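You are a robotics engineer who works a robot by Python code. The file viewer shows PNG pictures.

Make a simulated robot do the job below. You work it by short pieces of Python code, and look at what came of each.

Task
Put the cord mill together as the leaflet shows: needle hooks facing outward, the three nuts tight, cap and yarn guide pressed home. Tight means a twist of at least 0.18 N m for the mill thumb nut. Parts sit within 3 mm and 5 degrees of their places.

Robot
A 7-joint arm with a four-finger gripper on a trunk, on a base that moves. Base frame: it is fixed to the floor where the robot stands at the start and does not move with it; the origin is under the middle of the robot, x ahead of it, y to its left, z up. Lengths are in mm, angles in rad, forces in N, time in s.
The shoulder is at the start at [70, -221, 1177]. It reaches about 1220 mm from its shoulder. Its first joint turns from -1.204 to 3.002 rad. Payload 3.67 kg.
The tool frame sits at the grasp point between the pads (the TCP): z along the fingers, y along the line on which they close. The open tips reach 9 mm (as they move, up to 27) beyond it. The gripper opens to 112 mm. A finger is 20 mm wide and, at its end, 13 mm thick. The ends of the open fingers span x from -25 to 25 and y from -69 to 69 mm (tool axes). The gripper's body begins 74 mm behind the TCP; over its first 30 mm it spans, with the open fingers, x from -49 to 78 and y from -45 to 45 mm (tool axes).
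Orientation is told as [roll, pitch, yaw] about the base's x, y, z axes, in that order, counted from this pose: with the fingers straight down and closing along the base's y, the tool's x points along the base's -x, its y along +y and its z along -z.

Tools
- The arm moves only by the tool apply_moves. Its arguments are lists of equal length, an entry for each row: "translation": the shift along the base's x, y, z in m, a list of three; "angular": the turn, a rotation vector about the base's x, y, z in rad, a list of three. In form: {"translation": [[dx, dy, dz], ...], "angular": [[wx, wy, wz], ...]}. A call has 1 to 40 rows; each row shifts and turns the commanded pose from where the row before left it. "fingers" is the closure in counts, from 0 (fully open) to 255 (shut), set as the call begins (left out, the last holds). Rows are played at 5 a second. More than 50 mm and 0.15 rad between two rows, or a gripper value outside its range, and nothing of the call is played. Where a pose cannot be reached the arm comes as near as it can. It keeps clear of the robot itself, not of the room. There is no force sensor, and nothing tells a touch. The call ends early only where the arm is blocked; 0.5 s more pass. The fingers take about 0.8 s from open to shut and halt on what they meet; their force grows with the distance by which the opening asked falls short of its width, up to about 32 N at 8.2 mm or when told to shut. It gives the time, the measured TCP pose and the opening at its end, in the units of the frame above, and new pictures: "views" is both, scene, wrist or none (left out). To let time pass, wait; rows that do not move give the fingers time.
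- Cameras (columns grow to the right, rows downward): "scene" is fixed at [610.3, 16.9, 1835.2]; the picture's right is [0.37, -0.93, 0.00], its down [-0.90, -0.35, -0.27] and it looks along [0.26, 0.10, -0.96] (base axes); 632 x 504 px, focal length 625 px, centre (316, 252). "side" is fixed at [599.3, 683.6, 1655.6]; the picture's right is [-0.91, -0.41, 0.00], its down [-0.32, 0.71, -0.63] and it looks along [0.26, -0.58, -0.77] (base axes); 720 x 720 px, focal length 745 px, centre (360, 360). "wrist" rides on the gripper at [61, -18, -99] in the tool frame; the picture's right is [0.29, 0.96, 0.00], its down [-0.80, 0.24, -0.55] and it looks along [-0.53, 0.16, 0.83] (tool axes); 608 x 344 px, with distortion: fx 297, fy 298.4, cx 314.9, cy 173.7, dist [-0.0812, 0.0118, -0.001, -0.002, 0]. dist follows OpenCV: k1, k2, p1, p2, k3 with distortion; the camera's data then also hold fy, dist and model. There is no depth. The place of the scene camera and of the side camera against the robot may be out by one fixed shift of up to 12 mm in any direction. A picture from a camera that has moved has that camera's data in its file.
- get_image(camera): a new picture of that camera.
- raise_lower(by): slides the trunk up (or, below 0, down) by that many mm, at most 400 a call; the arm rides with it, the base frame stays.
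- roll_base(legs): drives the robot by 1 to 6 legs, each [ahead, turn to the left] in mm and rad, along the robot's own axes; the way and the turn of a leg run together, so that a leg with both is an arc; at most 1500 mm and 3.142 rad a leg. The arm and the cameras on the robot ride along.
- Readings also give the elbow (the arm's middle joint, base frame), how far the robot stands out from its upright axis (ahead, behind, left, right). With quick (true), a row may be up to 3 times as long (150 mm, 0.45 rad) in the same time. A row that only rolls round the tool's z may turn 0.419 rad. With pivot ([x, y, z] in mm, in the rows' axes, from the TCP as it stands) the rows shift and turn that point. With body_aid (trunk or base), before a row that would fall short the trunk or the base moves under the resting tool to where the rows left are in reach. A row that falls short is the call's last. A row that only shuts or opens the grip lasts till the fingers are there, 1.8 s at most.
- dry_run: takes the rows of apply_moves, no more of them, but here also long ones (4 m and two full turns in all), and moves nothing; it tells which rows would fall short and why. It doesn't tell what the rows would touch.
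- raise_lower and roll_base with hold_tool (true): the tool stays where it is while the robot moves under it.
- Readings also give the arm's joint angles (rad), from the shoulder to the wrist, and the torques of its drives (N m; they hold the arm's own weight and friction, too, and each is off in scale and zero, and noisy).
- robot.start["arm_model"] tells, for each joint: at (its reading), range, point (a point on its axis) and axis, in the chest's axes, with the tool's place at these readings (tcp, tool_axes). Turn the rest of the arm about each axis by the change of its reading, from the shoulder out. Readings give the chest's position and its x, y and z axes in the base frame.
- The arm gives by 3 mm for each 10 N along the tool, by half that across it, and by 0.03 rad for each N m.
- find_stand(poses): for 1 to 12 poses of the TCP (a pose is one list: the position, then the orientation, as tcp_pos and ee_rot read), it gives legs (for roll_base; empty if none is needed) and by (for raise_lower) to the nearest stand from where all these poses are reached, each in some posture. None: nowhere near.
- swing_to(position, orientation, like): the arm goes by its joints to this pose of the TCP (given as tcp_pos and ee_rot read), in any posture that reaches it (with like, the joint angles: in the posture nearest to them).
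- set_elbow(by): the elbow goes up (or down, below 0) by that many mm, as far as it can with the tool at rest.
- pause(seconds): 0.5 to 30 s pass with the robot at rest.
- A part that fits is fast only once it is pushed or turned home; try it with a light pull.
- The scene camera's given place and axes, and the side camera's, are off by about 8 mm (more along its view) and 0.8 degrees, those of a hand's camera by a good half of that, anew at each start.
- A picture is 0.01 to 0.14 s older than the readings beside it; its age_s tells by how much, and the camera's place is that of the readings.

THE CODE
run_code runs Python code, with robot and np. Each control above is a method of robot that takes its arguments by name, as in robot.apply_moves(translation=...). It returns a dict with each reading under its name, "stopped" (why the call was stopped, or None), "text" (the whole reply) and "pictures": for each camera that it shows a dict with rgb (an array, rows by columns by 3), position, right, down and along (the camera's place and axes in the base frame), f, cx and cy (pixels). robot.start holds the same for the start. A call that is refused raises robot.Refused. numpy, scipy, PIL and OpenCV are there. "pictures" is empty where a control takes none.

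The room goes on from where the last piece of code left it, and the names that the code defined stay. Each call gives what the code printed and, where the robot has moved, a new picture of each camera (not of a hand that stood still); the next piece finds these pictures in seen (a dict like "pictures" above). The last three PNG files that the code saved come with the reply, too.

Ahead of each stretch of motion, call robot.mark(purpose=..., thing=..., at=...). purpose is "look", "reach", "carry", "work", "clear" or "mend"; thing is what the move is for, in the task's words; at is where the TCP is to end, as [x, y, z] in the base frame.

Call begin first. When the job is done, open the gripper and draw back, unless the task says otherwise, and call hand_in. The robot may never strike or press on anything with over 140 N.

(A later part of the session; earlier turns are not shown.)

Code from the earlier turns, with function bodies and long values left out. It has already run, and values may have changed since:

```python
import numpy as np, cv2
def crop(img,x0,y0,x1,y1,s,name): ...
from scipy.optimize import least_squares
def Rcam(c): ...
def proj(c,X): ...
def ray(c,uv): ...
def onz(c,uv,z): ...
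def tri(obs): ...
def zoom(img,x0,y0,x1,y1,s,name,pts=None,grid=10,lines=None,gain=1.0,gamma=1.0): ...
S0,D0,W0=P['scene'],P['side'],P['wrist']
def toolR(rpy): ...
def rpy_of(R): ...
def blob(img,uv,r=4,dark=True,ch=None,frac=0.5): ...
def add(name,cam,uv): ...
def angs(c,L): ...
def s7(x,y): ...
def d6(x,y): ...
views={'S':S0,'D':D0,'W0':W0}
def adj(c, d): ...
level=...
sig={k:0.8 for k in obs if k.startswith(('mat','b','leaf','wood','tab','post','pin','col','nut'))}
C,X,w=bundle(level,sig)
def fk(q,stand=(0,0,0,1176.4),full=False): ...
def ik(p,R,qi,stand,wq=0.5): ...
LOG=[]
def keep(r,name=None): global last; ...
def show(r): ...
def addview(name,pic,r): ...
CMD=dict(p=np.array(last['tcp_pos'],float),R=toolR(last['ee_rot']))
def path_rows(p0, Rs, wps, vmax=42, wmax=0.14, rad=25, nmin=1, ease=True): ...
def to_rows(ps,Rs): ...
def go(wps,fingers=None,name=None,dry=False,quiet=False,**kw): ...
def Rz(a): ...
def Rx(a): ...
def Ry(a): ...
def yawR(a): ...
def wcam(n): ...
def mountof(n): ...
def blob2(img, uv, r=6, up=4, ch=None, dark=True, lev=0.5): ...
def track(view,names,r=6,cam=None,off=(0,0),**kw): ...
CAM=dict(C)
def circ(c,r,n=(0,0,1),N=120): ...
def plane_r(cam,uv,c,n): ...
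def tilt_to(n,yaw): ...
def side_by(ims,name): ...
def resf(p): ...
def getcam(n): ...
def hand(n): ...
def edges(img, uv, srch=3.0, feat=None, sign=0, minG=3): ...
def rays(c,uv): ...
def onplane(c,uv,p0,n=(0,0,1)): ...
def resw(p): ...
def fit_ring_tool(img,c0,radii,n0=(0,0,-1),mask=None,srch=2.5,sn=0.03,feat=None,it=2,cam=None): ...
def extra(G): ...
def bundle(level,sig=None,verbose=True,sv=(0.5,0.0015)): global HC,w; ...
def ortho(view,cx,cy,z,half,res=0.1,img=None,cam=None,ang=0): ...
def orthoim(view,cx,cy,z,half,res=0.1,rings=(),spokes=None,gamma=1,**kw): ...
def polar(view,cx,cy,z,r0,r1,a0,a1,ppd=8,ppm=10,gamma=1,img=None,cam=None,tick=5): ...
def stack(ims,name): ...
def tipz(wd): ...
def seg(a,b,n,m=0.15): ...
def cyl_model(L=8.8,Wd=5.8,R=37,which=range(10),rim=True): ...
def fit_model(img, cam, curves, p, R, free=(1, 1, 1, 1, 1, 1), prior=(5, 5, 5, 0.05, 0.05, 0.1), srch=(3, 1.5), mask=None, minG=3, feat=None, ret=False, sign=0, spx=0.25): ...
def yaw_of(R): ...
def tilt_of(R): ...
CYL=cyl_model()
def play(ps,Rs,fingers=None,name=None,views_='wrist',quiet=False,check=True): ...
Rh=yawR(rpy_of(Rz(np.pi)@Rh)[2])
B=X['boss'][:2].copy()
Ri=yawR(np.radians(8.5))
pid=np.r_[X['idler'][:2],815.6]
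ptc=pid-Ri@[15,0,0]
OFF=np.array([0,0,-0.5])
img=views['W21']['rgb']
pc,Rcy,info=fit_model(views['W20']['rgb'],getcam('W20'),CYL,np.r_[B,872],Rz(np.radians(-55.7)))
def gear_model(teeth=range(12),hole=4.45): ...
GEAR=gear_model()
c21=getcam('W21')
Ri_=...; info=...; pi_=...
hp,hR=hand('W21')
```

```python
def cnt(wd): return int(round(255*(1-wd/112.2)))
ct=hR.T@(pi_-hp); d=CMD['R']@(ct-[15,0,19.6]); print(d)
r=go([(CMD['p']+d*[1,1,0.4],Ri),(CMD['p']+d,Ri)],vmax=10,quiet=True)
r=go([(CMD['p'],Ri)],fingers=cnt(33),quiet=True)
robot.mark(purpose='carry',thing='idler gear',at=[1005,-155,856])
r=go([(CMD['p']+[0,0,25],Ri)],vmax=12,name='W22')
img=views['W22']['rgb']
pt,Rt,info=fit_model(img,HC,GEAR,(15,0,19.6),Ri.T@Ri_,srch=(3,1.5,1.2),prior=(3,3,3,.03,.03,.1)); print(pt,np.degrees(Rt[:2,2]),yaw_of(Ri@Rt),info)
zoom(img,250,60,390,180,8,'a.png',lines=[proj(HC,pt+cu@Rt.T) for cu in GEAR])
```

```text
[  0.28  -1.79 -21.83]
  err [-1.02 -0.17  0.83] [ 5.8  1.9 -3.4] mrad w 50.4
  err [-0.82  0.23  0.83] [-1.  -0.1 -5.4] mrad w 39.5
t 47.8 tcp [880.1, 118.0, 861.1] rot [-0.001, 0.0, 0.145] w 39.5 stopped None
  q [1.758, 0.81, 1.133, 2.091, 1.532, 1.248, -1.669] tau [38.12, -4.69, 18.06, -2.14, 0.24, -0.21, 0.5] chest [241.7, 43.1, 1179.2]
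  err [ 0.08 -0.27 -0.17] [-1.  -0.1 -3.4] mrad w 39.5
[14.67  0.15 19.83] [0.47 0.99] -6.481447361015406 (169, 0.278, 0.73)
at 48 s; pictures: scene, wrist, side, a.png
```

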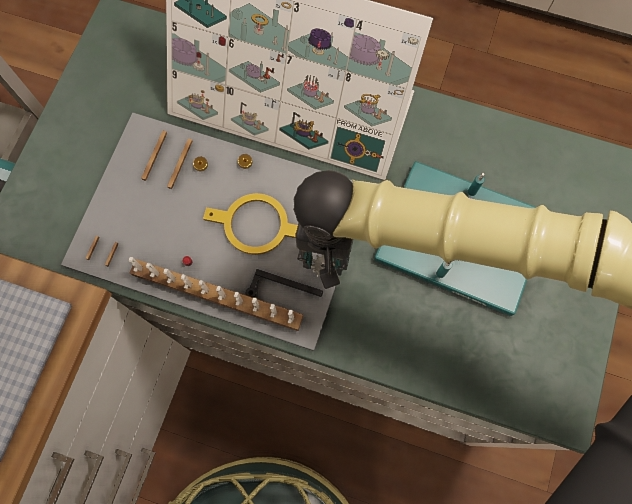

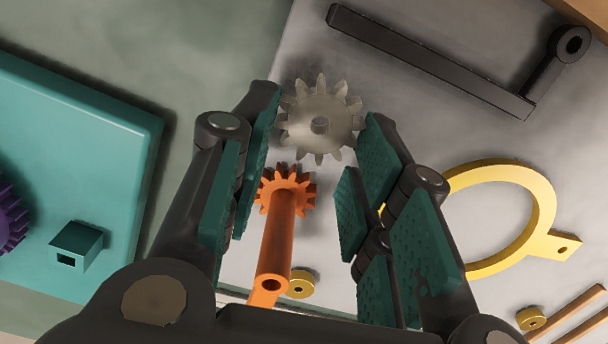

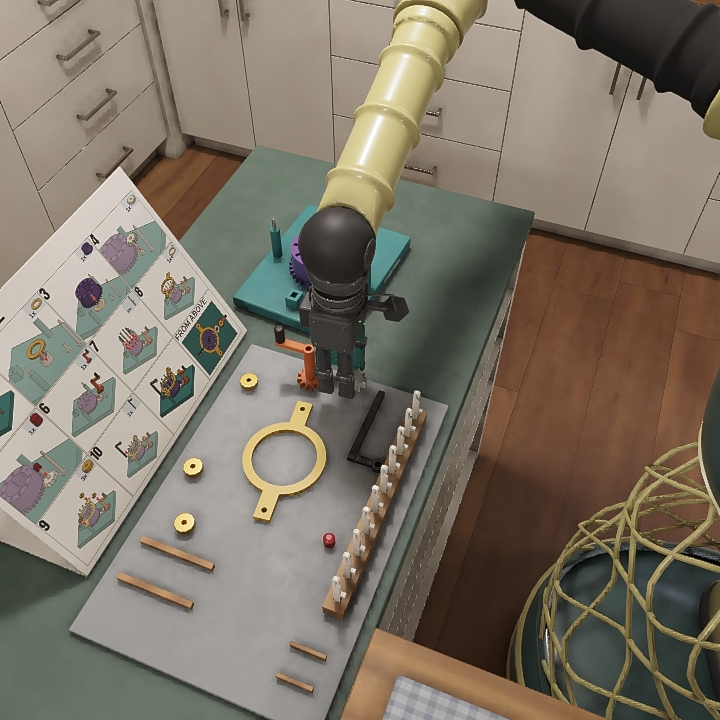

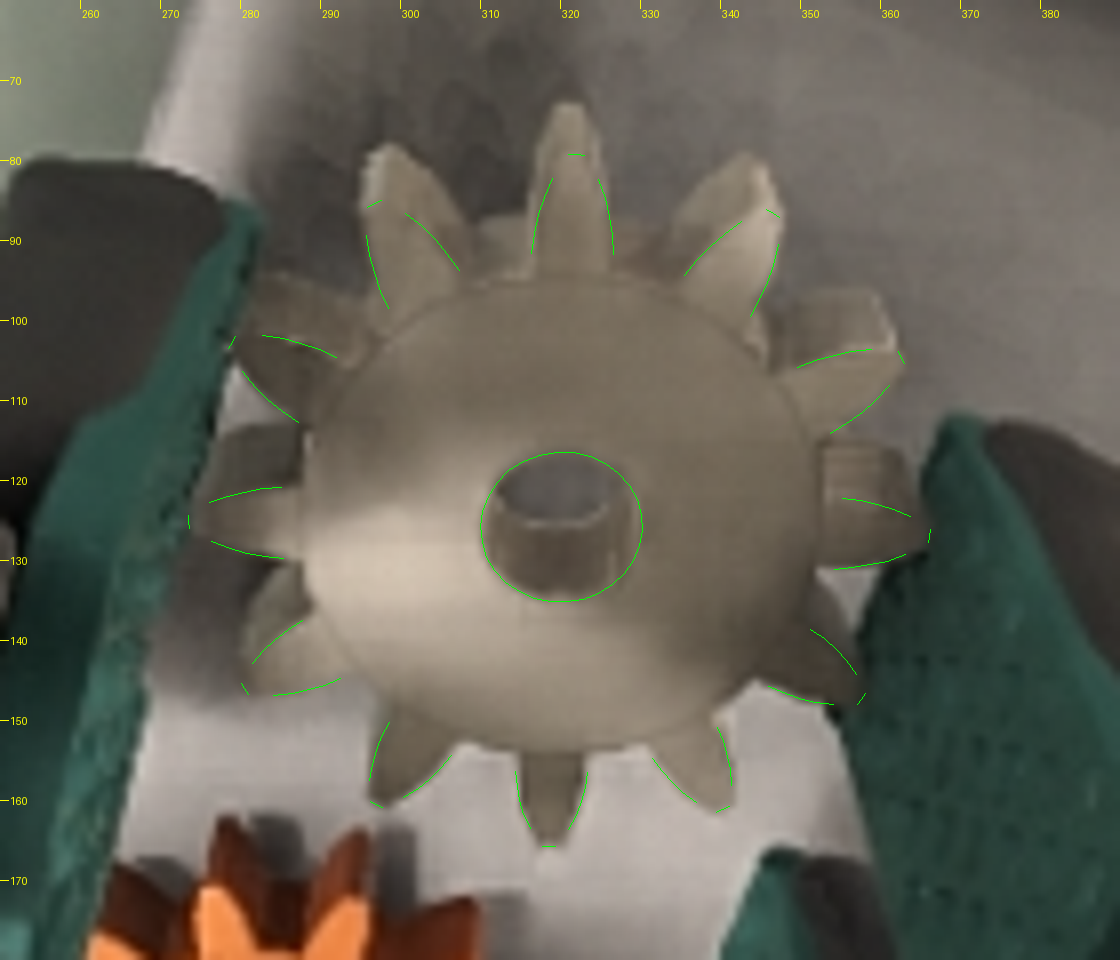

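```python
idT=np.array([14.7,0.1,19.8]); TH=np.arctan2(*(X['postF']-X['postN'])[[1,0]])
Rp=yawR(TH-np.pi/2); ph=np.r_[X['pinS'][:2],846.7+3+10.5]-Rp@idT; print(ph)
OFF=np.array([0.3,0.8,-0.8])
r=go([(np.r_[CMD['p'][:2],950],Ri),(np.r_[ph[:2]-OFF[:2],955],Rp),(ph-OFF,Rp)],name='W23',rad=30)
img=views['W23']['rgb']; c=wcam('W23')
zoom(img,0,0,608,344,2.5,'a.png',pts=proj(c,np.array(list(X.values()))),grid=50)
zoom(img,250,60,390,180,8,'b.png',lines=[proj(HC,idT+cu@Rt.T) for cu in GEAR]+[proj(c,circ(X['pinS'],3))])
print(hand('W23')[0]-CMD['p'])
```

```text
[1004.96 -155.16  880.  ]
t 52.5 tcp [1006.3, -157.1, 880.2] rot [0.001, -0.005, -1.606] w 39.5 stopped None
  q [1.885, 1.265, 1.042, 1.946, 1.571, 1.33, -0.522] tau [29.21, -12.63, 19.3, -1.94, 0.28, -0.18, 0.63] chest [243.3, 44.7, 1178.2]
  err [ 1.64 -1.14 -0.6 ] [-5.  -0.8 -1.4] mrad w 39.5
[ 2.7  -0.2  -1.19]
at 53 s; pictures: scene, wrist, side, a.png, b.png
```

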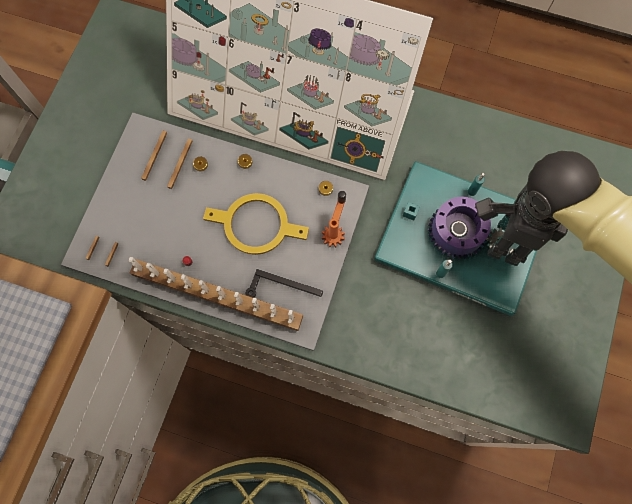

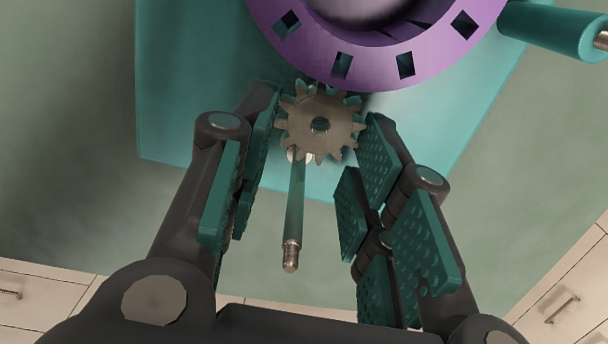

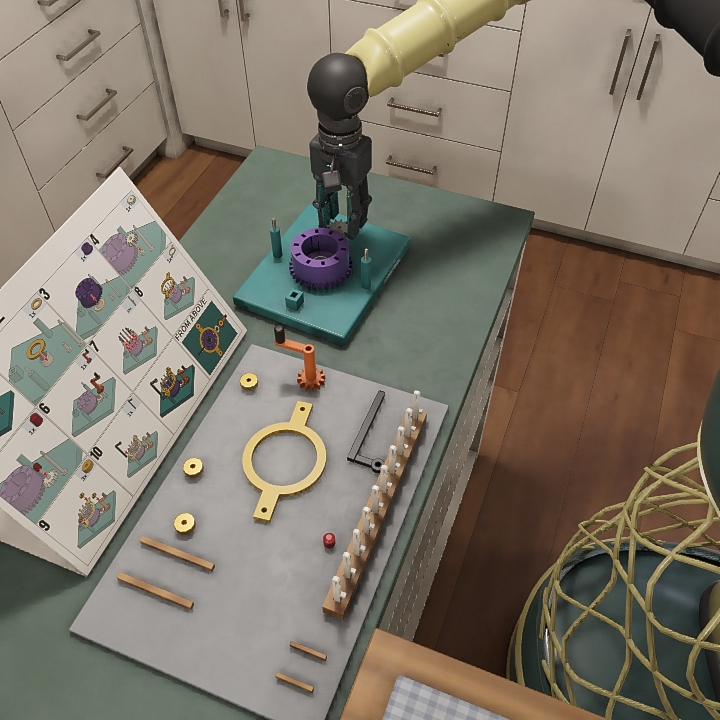

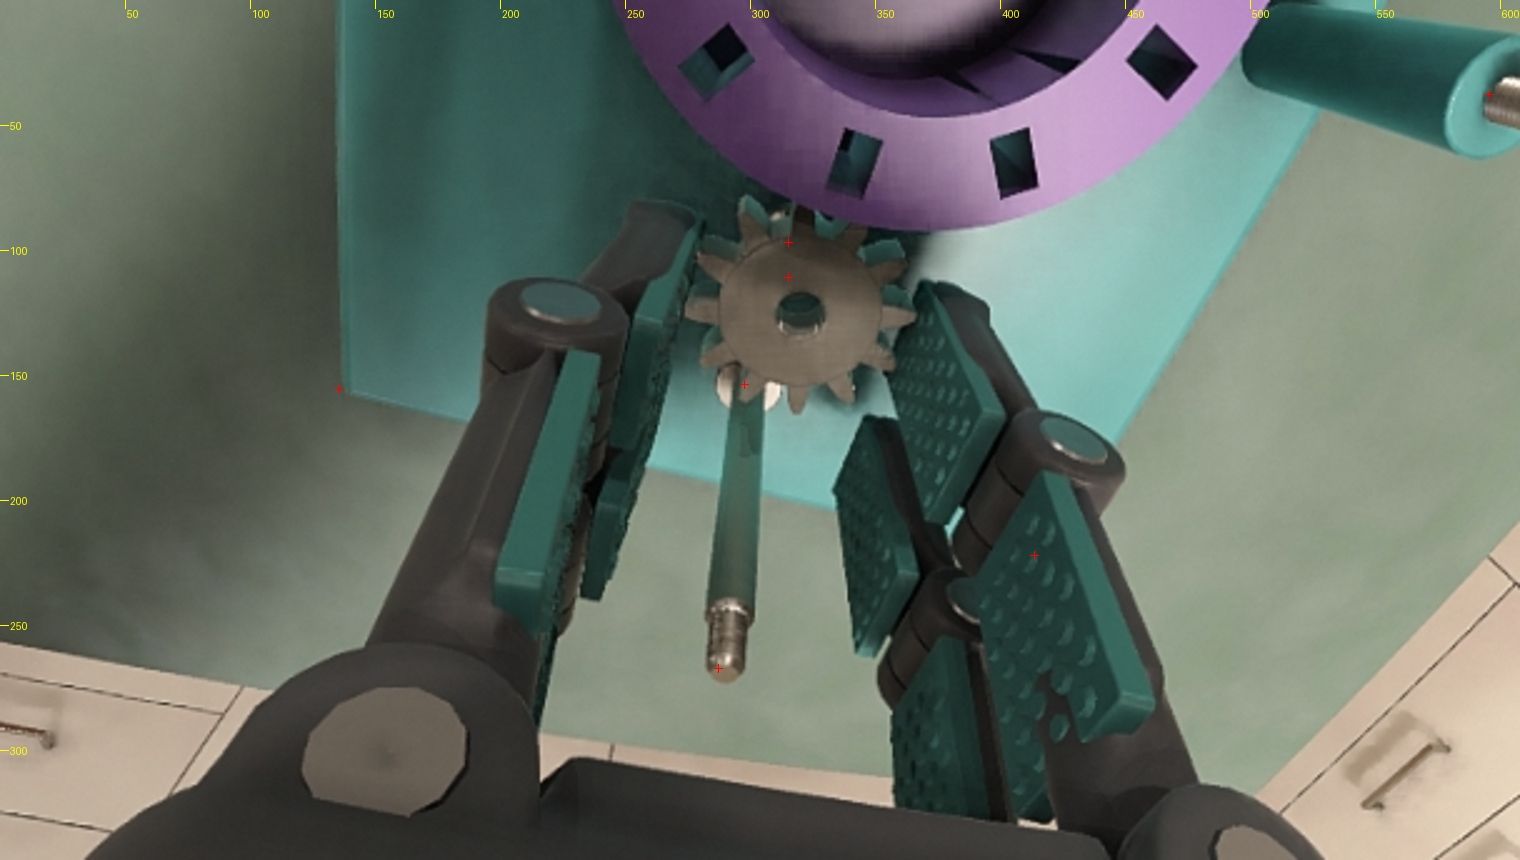

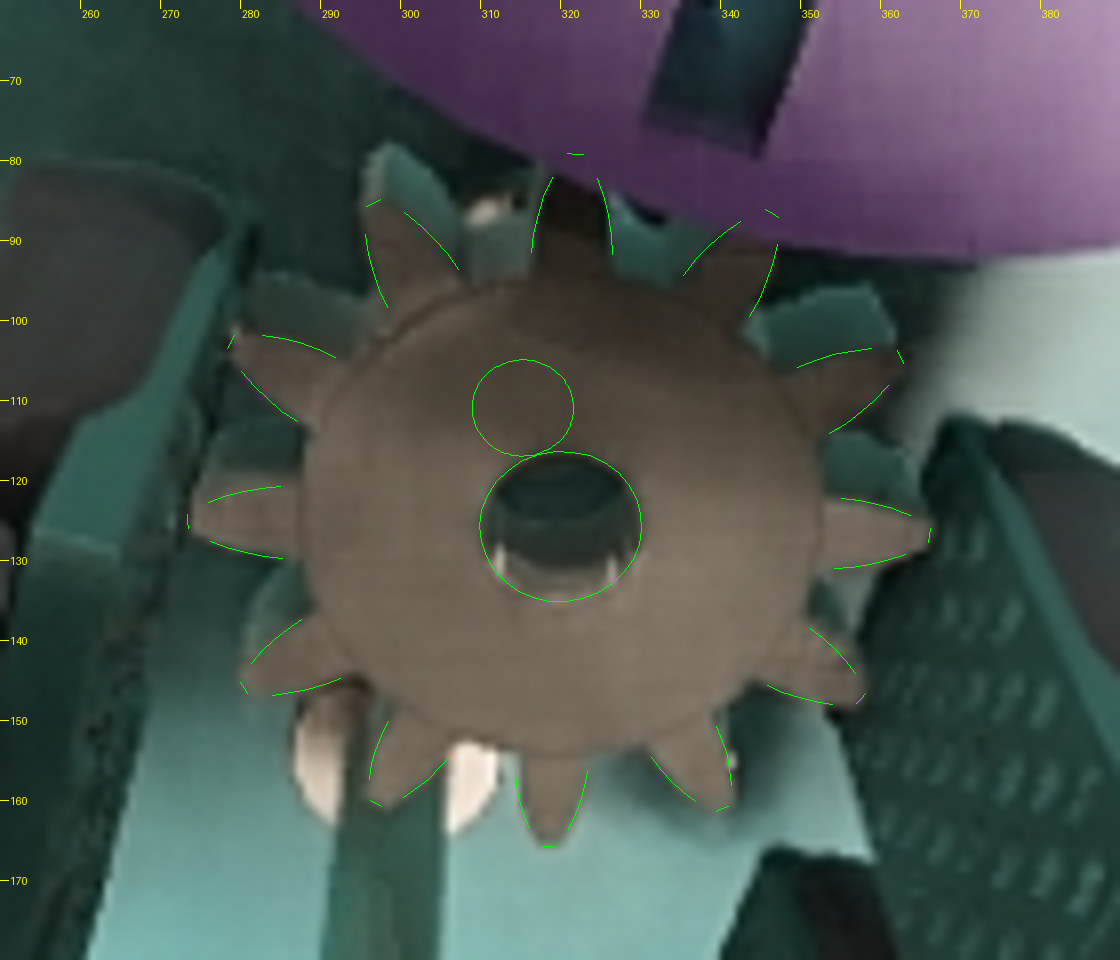

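```python
def localize(name,pts={},cyl=None,curves=None,mask=None,srch=(4,2,1.5),free_yaw=True,verbose=True,sv=(0.7,0.0015),extra_curves=None):
    # refine one wrist camera from landmark pixels and the cylinder's outline (its yaw free)
    c0=wcam(name); img=views[name]['rgb']; x=np.zeros(9)
    P3=np.array([X[k] for k in pts]).reshape(-1,3); UV=np.array(list(pts.values()),float).reshape(-1,2)
    M=np.zeros((0,3));E=N=np.zeros((0,2))
    def cylpts(x,cu): return cyl[0]+[x[7],x[8],0]+cu@Rz(np.radians(cyl[1])+x[6]).T
    for sr in srch:
        c=adj(c0,x[:6])
        if cyl is not None:
            Ms=[];Es=[];Ns=[]
            for cu in (curves or CYL):
                P_=cylpts(x,cu); 
                if ((P_-c['position'])@Rcam(c)[2]).min()<30: continue
                uv=proj(c,P_); q=(P_-c['position'])@Rcam(c).T; e,ok=edges(img,uv,sr); ok&=(np.hypot(q[:,0],q[:,1])/q[:,2]<1.5)
                if mask is not None: ok&=mask(e)
                t=np.gradient(uv,axis=0); t/=np.linalg.norm(t,axis=1)[:,None]+1e-9
                Ms.append(cu[ok]);Es.append(e[ok]);Ns.append(np.c_[t[:,1],-t[:,0]][ok])
            M=np.concatenate(Ms);E=np.concatenate(Es);N=np.concatenate(Ns)
        def res(y):
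            c=adj(c0,y[:6]); r=[y[:3]/sv[0],y[3:6]/sv[1],[y[6]/(0.05 if free_yaw else 0.002)],y[7:]/0.25]
            if len(P3): r.append(((proj(c,P3)-UV)/0.35).ravel())
            if len(M):
                e=((proj(c,cylpts(y,M))-E)*N).sum(1)/0.25; r.append(0.5*np.sign(e)*np.sqrt(np.log1p(e*e)))
            return np.concatenate(r)
        s=least_squares(res,x,x_scale=np.r_[1,1,1,.005,.005,.005,.02,1,1]); x=s.x
    CAM[name]=adj(c0,x[:6]); out=None
    if cyl is not None: out=(cyl[0]+[x[7],x[8],0],cyl[1]+np.degrees(x[6]))
    if verbose:
        print(name,'dcam',x[:3],x[3:6]*1000,'pts',(proj(CAM[name],P3)-UV).round(1).tolist() if len(P3) else '')
        if cyl is not None:
            e=np.abs(((proj(CAM[name],cylpts(x,M))-E)*N).sum(1)); print('   cyl',out[0],round(out[1],2),len(M),'med',np.median(e).round(2),'inl',(e<.5).mean().round(2))
    return out
CY=(np.r_[X['boss'][:2]+[0.1,-0.2],872.1],-56.2)
o=localize('W23',{'colL':(299.5,155.3),'pinL':(290.0,268.3)},CY,mask=lambda e:e[:,1]<95)
hp,hR=hand('W23'); hole=hp+hR@(idT+[0,0,10]); print(hole,X['pinS'],hp-CMD['p'],rpy_of(hR)-rpy_of(Rp))
c=CAM['W23']; zoom(img,240,0,520,300,4,'a.png',lines=[proj(c,o[0]+cu@Rz(np.radians(o[1])).T) for cu in CYL]+[proj(c,circ(X['colL'],8)),proj(c,circ(X['colS'],8)),proj(c,circ(X['pinL'],2))])
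```

```text
W23 dcam [-0.9  -0.45 -0.17] [-0.91  0.68  0.22] pts [[0.1, -0.6], [-0.1, 0.4]]
   cyl [1007.94  -74.63  872.1 ] -56.27 144 med 0.1 inl 1.0
[1006.87 -141.32  849.57] [1005.55 -140.47  846.66] [ 1.6   0.1  -1.36] [ 0.   -0.01  0.  ]
at 53 s; pictures: a.png
```

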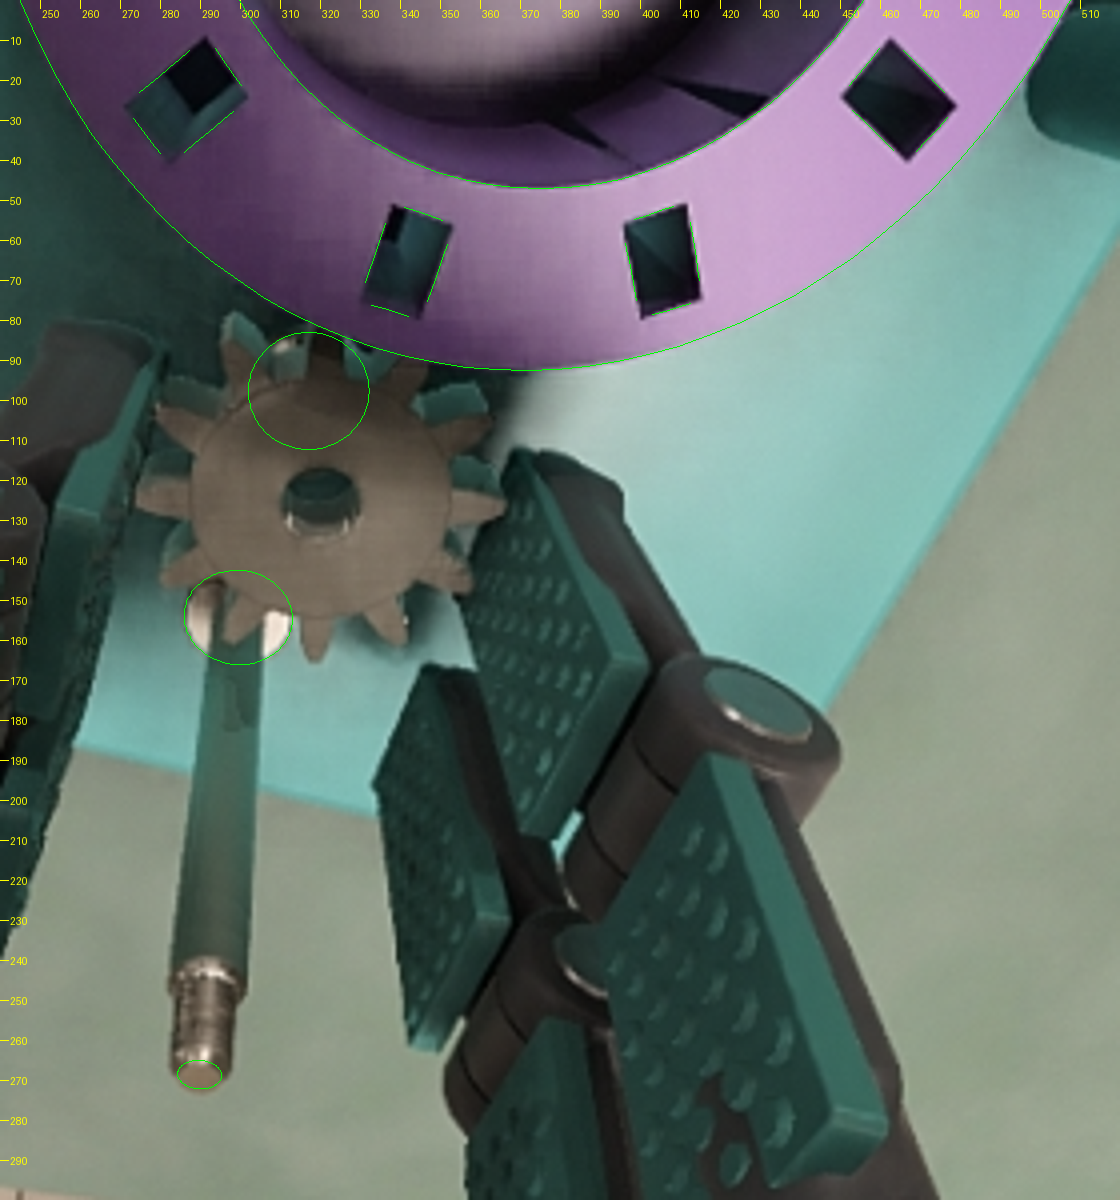

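```python
d=np.r_[X['pinS'][:2]-hole[:2],-2.0]
r=go([(CMD['p']+d,Rp)],name='W24',vmax=3)
img=views['W24']['rgb']
o=localize('W24',{},CY,mask=lambda e:e[:,1]<95)
hp2,hR2=hand('W24'); hole=hp2+hR2@(idT+[0,0,10]); print(hole,X['pinS'],hp2-CMD['p'],'moved',hp2-hp,'asked',d)
c=CAM['W24']; zoom(img,260,60,380,290,5,'a.png',lines=[proj(c,circ(X['colL'],8)),proj(c,circ(X['pinS'],3)),proj(c,circ(X['pinL'],2))])
```

```text
t 53.0 tcp [1003.6, -154.7, 878.8] rot [-0.001, -0.007, -1.603] w 39.5 stopped None
  q [1.883, 1.264, 1.04, 1.95, 1.567, 1.328, -0.517] tau [28.83, -12.03, 19.48, -2.31, 0.23, -0.26, 0.45] chest [243.3, 44.8, 1178.2]
  err [0.26 0.4  0.  ] [-7.   1.2  1.6] mrad w 39.5
W24 dcam [-0.49 -0.95 -1.34] [-0.7   0.08  0.25] pts 
   cyl [1008.    -74.86  872.1 ] -56.26 139 med 0.11 inl 0.99
[1005.37 -139.55  848.03] [1005.55 -140.47  846.66] [ 1.4   1.05 -0.87] moved [-1.51  1.81 -1.51] asked [-1.31  0.85 -2.  ]
at 53 s; pictures: scene, wrist, side, a.png
```

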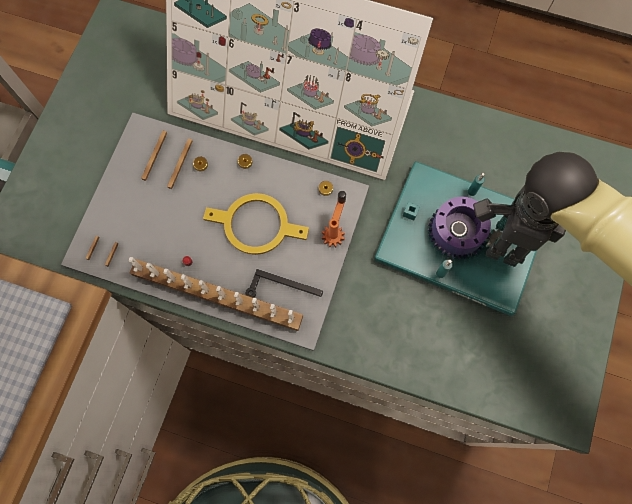

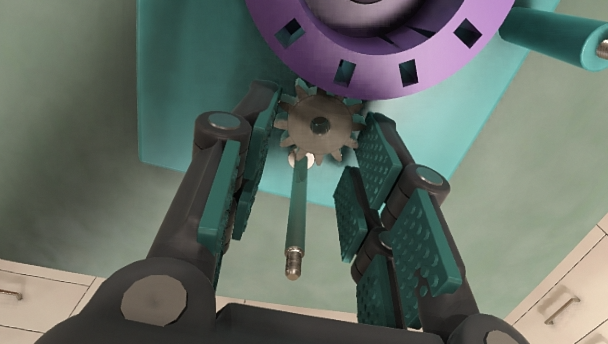

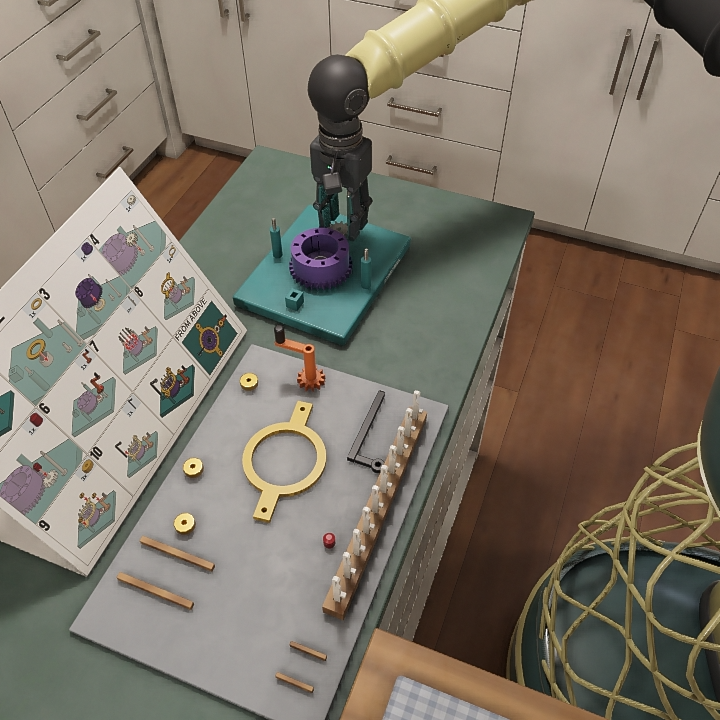

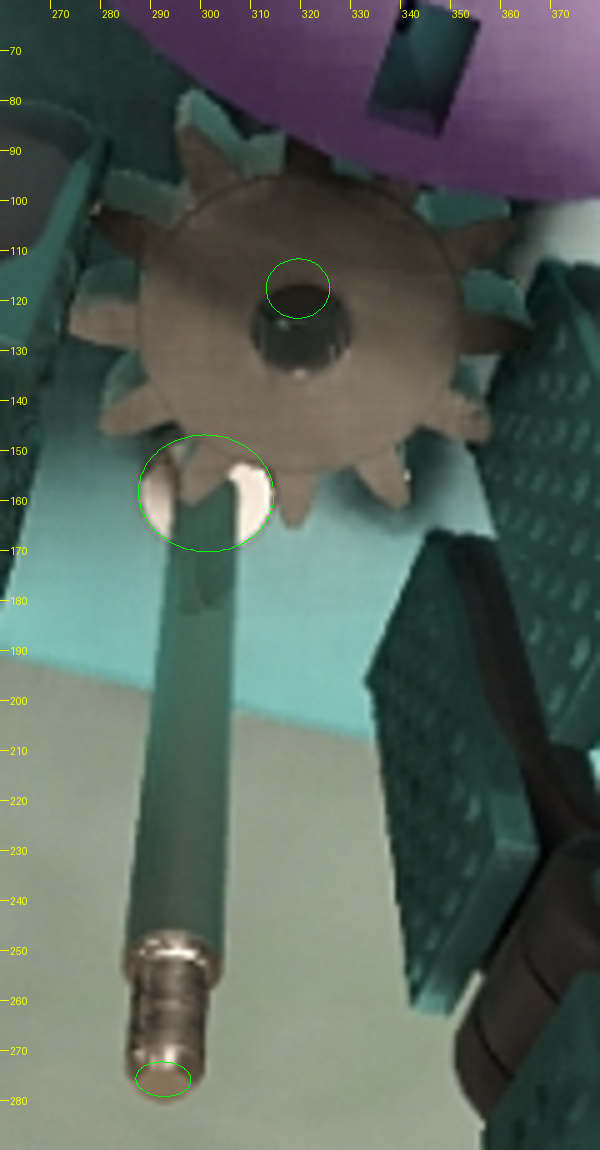

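```python
p=CMD['p']+[0.1,-0.6,0]
r=go([(p+[0,0,-2],Rp),(p+[0,0,-11],Rp)],name='W25',vmax=3)
o=localize('W25',{},CY,mask=lambda e:e[:,1]<110); hp,hR=hand('W25'); hole=hp+hR@(idT+[0,0,10]); print(hole,hp-CMD['p'])
pt2,Rt2,info=fit_model(views['W25']['rgb'],HC,GEAR,idT,Rt,srch=(2,1.2),prior=(3,3,3,.03,.03,.1),mask=lambda e:e[:,1]>112); print(pt2,info)
if hole[2]<838.5 and abs(pt2[2]-idT[2])<1.5:
    r=go([(CMD['p']+[0,0,826.6-hole[2]],Rp)],name='W26',vmax=3)
    o=localize('W26',{},CY,mask=lambda e:e[:,1]<125); hp,hR=hand('W26'); hole=hp+hR@(idT+[0,0,10]); print(hole,hp-CMD['p'])
    zoom(views['W26']['rgb'],240,60,420,220,6,'a.png')
```

```text
t 54.2 tcp [1003.1, -154.9, 867.9] rot [0.001, -0.006, -1.604] w 39.5 stopped None
  q [1.874, 1.262, 1.033, 1.948, 1.559, 1.312, -0.513] tau [28.07, -11.59, 18.9, -0.58, 0.89, -0.04, 0.47] chest [243.8, 44.4, 1178.0]
  err [-0.34  0.8   0.1 ] [-6.  -0.8  0.6] mrad w 39.5
W25 dcam [-1.06 -0.2  -0.59] [-0.27  0.34  0.33] pts 
   cyl [1008.04  -74.71  872.1 ] -56.18 148 med 0.11 inl 1.0
[1005.46 -140.19  838.53] [1.38 1.08 0.66]
[15.51 -0.05 17.98] (116, 0.245, 0.78)
at 54 s; pictures: scene, wrist, side
```

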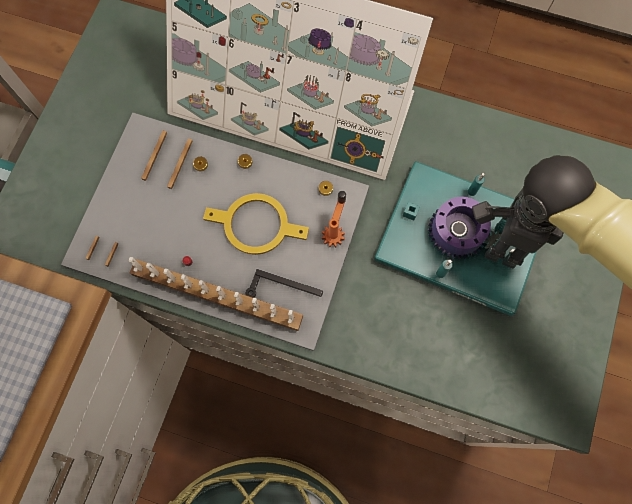

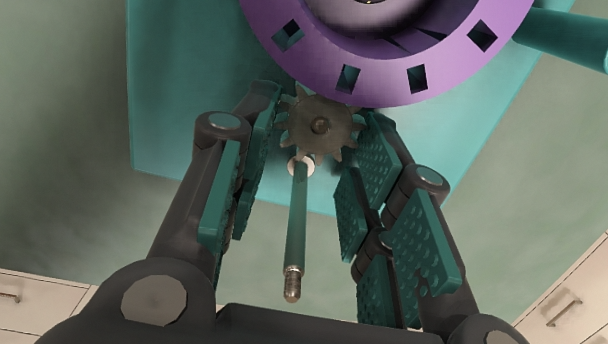

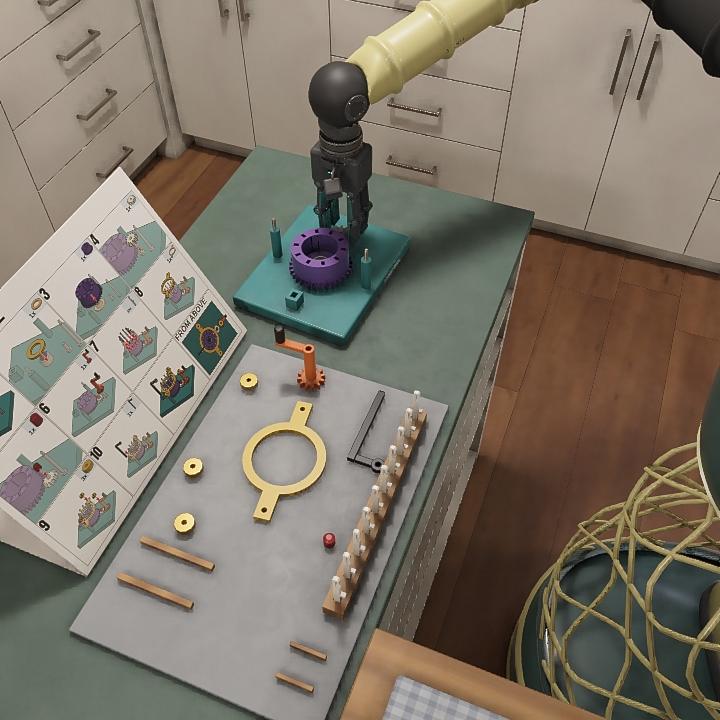

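```python
c=CAM['W25']
side_by([zoom(views[n]['rgb'],265,75,375,175,6.5,None,gamma=.6,lines=[proj(HC,idT+cu@Rt.T) for cu in GEAR]) for n in('W24','W25')],'a.png')
for nme,d in LOG[-3:]: print(nme,d['tcp_pos'],d['joint torques'])
```

```text
W23 [1006.3, -157.1, 880.2] [29.21, -12.63, 19.3, -1.94, 0.28, -0.18, 0.63]
W24 [1003.6, -154.7, 878.8] [28.83, -12.03, 19.48, -2.31, 0.23, -0.26, 0.45]
W25 [1003.1, -154.9, 867.9] [28.07, -11.59, 18.9, -0.58, 0.89, -0.04, 0.47]
at 54 s; pictures: a.png
```

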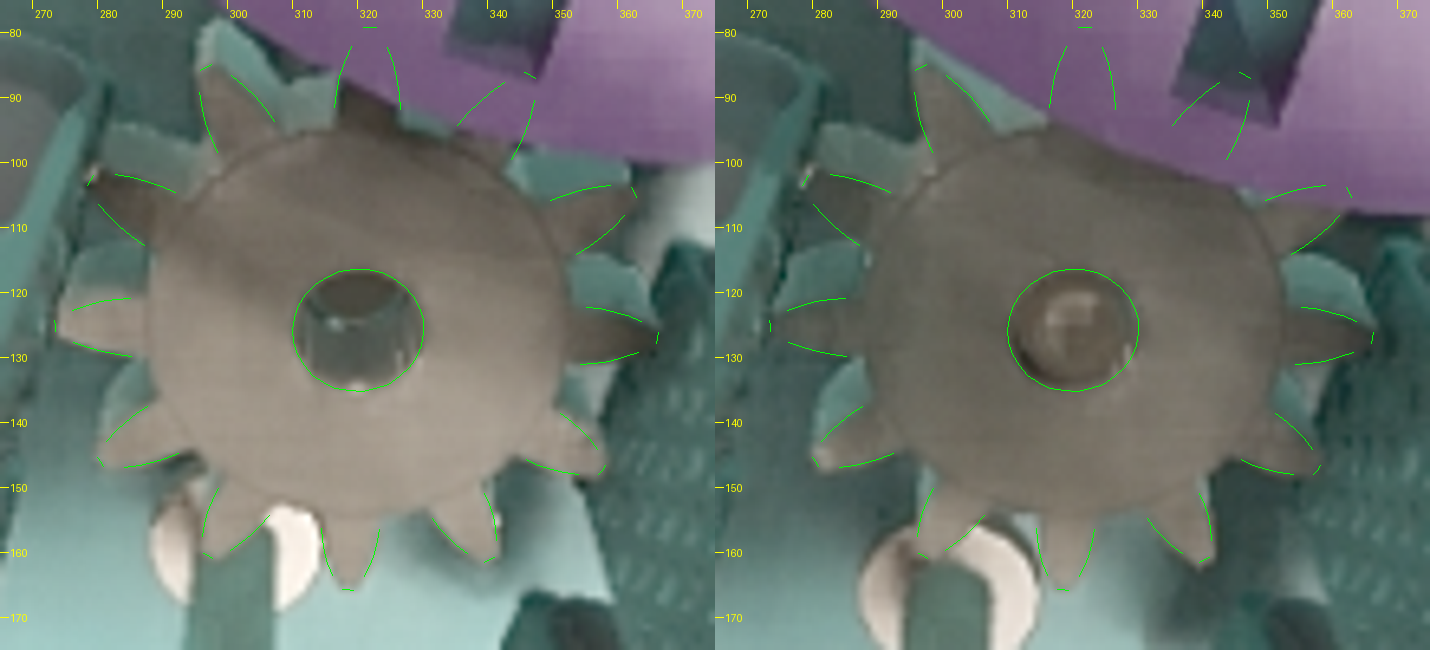

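```python
r=go([(CMD['p']+[0,0,826.9-hole[2]],Rp)],name='W26',vmax=3)
o=localize('W26',{},CY,mask=lambda e:e[:,1]<125); hp,hR=hand('W26'); hole=hp+hR@(idT+[0,0,10]); print(hole,hp-CMD['p'])
zoom(views['W26']['rgb'],240,60,420,220,6,'a.png',gamma=.6,lines=[proj(HC,idT+cu@Rt.T) for cu in GEAR])
```

```text
t 55.4 tcp [1003.7, -155.4, 857.9] rot [0.003, -0.006, -1.604] w 39.5 stopped None
  q [1.862, 1.26, 1.025, 1.944, 1.548, 1.292, -0.511] tau [27.59, -11.41, 17.75, -0.38, 0.69, 0.11, 0.42] chest [243.5, 44.6, 1178.2]
  err [0.26 0.3  1.73] [-6.1 -2.8  0.6] mrad w 39.5
W26 dcam [-0.83  1.06  0.02] [0.46 0.41 0.2 ] pts 
   cyl [1007.96  -74.55  872.1 ] -56.22 150 med 0.11 inl 0.97
[1005.16 -140.24  827.62] [1.04 0.95 1.34]
at 55 s; pictures: scene, wrist, side, a.png
```

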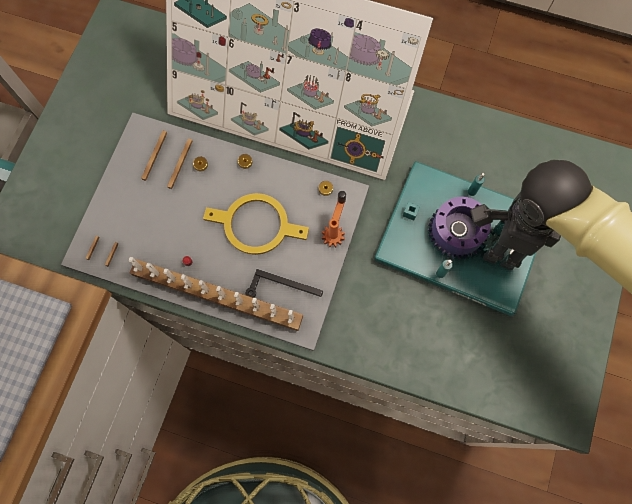

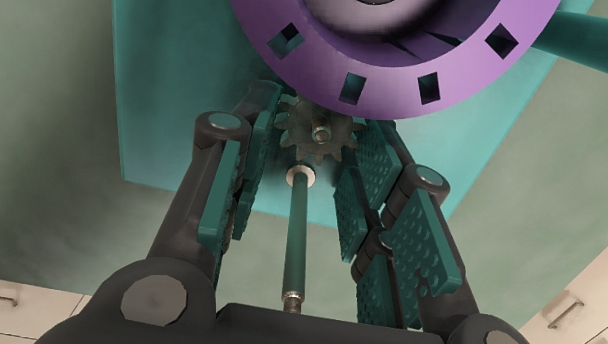

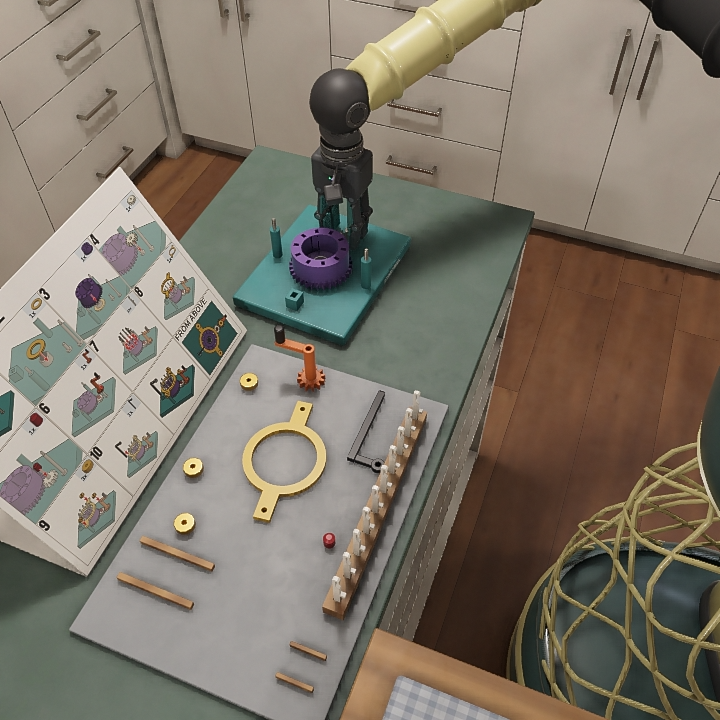

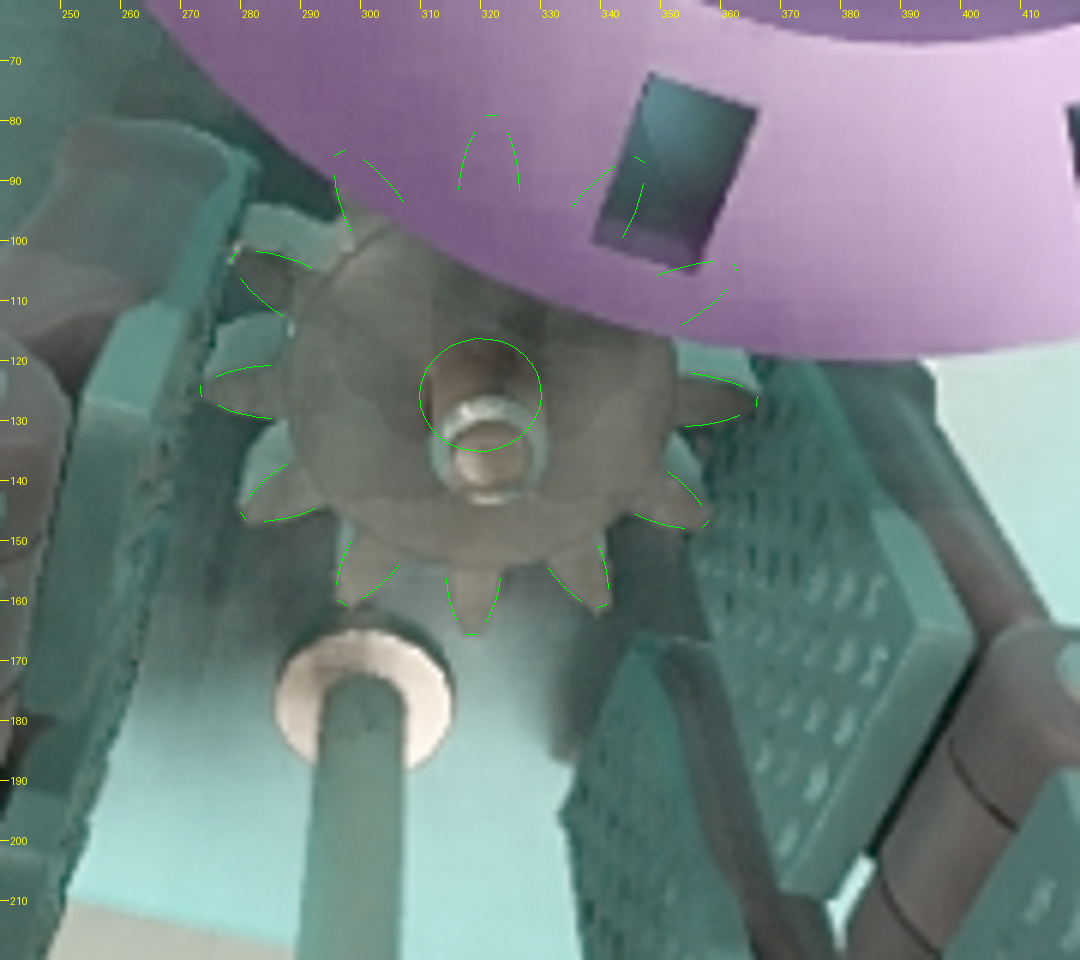

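```python
robot.mark(purpose='clear',thing='idler gear',at=[1005,-155,945])
r=go([(CMD['p'],Rp)],fingers=cnt(46),quiet=True)
r=go([(CMD['p']+[0,0,45],Rp)],name='W27',quiet=True)
o=localize('W27',{},CY,mask=lambda e:e[:,1]<85)
img=views['W27']['rgb']; c=CAM['W27']
pi2,Ri2,info=fit_model(img,c,gear_model(hole=0),np.r_[X['pinS'][:2],837],Rp@Rt,free=(1,1,1,0,0,1),srch=(2,1.2),prior=(.3,.3,2,1,1,.1),mask=lambda e:e[:,1]>88); print(pi2,yaw_of(Ri2),info)
zoom(img,250,40,400,180,7,'a.png',gamma=.6,lines=[proj(c,pi2+cu@Ri2.T) for cu in GEAR])
side_by([zoom(views['W2']['rgb'],163,82,193,112,14,None,grid=5),zoom(views['W3']['rgb'],80,175,116,205,14,None,grid=5),zoom(D0['rgb'],314,525,344,555,14,None,grid=5)],'b.png')
```

```text
err [-1.24  0.    0.03] [ 2.9 -2.1 -1.4] mrad w 45.7
  err [0.76 2.3  0.83] [ 2.9 -2.1 -1.4] mrad w 45.7
W27 dcam [-0.02  0.52 -0.27] [ 0.22 -0.02 -0.04] pts 
   cyl [1007.88  -74.65  872.1 ] -56.22 146 med 0.1 inl 0.97
[1005.32 -140.46  836.55] -107.22007661646218 (88, 0.127, 0.94)
at 57 s; pictures: scene, wrist, side, a.png, b.png
```

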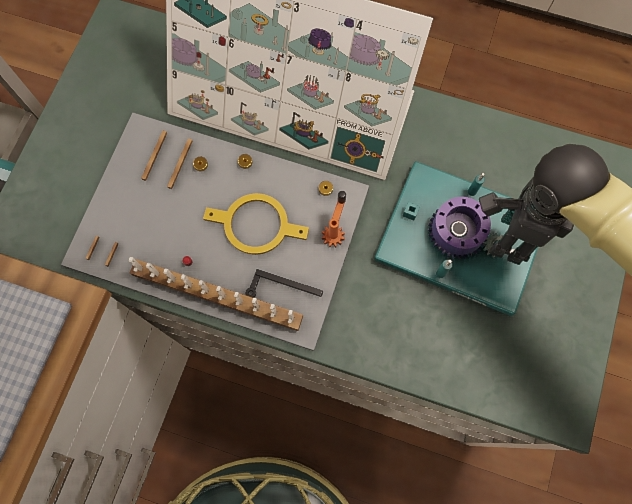

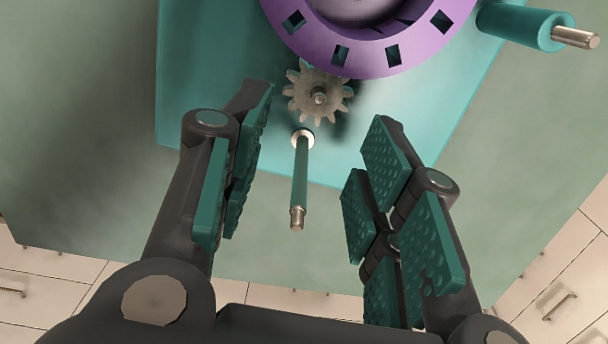

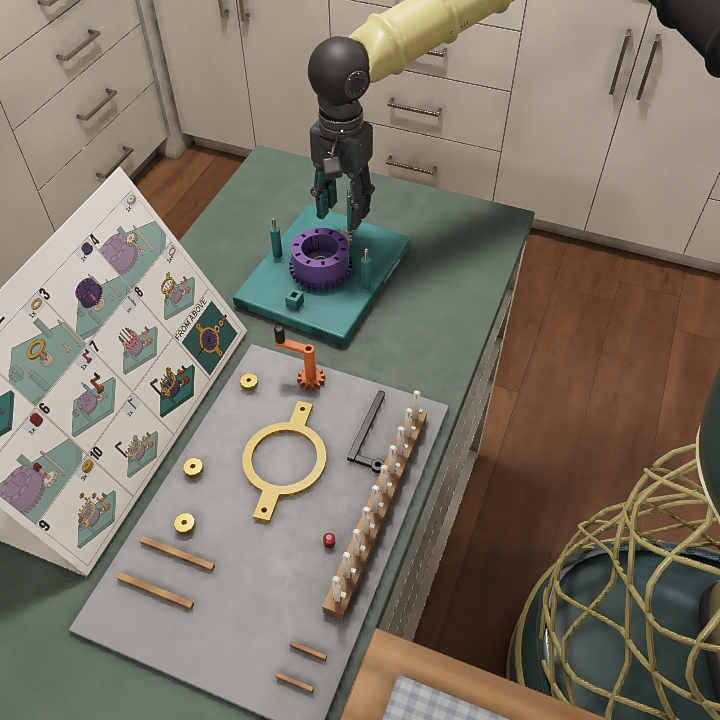

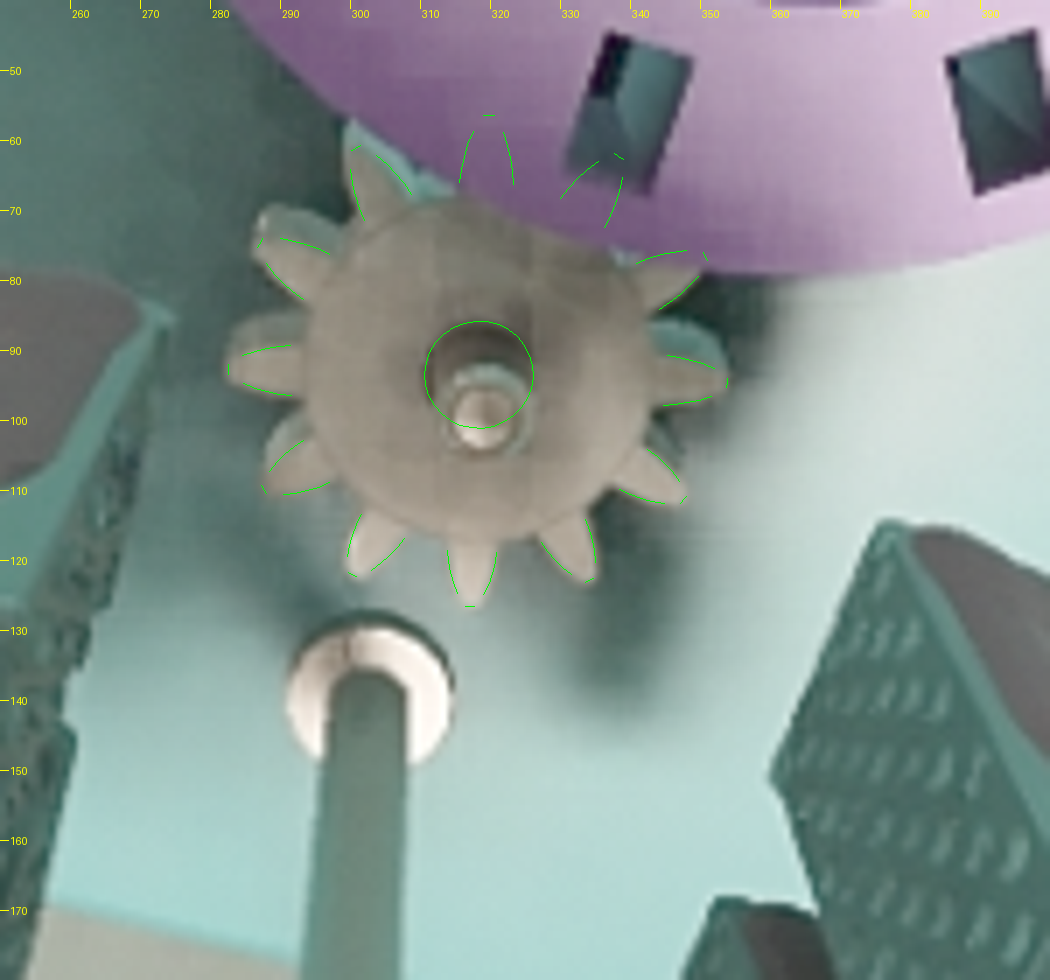

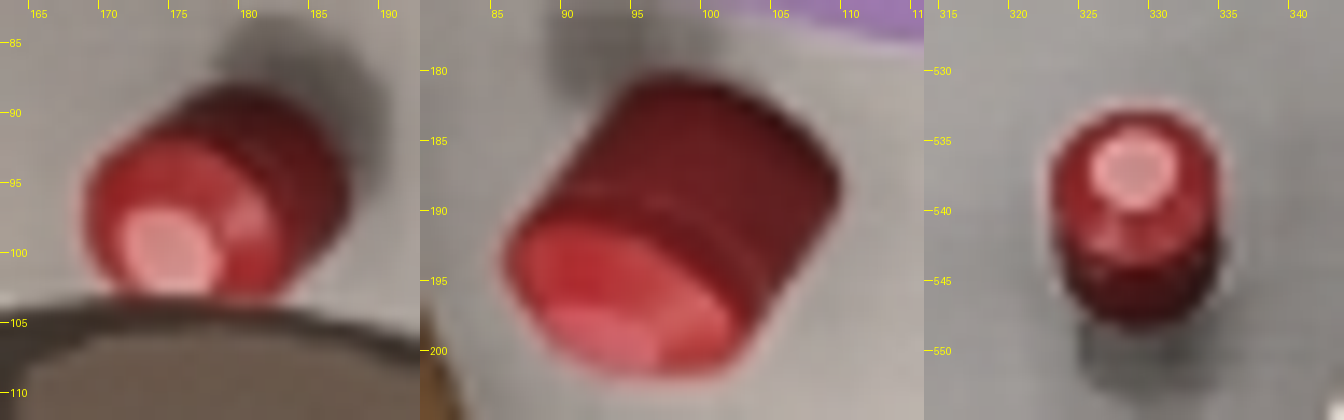

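```python
capT,e=tri([(CAM['W2'],(175.3,100.2)),(CAM['W3'],(93,199.2)),(CAM['D'],(329,537.1))]); print(capT,e)
X['cap']=capT
robot.mark(purpose='reach',thing='cap',at=[capT[0]+15,capT[1],836])
Rk=yawR(-0.1); ptc=capT-Rk@[15,0,0]
OFF=np.array([-0.3,0.8,0])
r=go([(np.r_[CMD['p'][:2],955],Rp),(np.r_[ptc[:2]+[15,-30],935],Rk),(ptc+[0,0,40]-OFF,Rk)],fingers=cnt(28),name='W28',rad=35)
img=views['W28']['rgb']; c=wcam('W28')
zoom(img,0,0,608,344,2.5,'a.png',pts=proj(c,np.array(list(X.values()))),grid=50)
zoom(img,285,70,350,135,12,'b.png',grid=5,lines=[proj(c,circ(capT,4)),proj(c,circ(capT-[0,0,3],7.5))])
```

```text
[795.94 336.68 822.61] [0.08322344716709629, 0.06495878151972383, 0.09870857519766275]
t 61.2 tcp [809.2, 334.2, 859.6] rot [0.002, -0.003, -0.097] w 28.2 stopped None
  q [1.726, 0.368, 1.204, 1.902, 1.607, 1.232, -1.183] tau [44.2, -1.41, 18.26, -3.81, 0.13, -0.28, 0.46] chest [241.6, 44.0, 1175.1]
  err [-1.97 -0.19 -3.01] [ 1.7 -3.2  3. ] mrad w 28.2
at 61 s; pictures: scene, wrist, side, a.png, b.png
```

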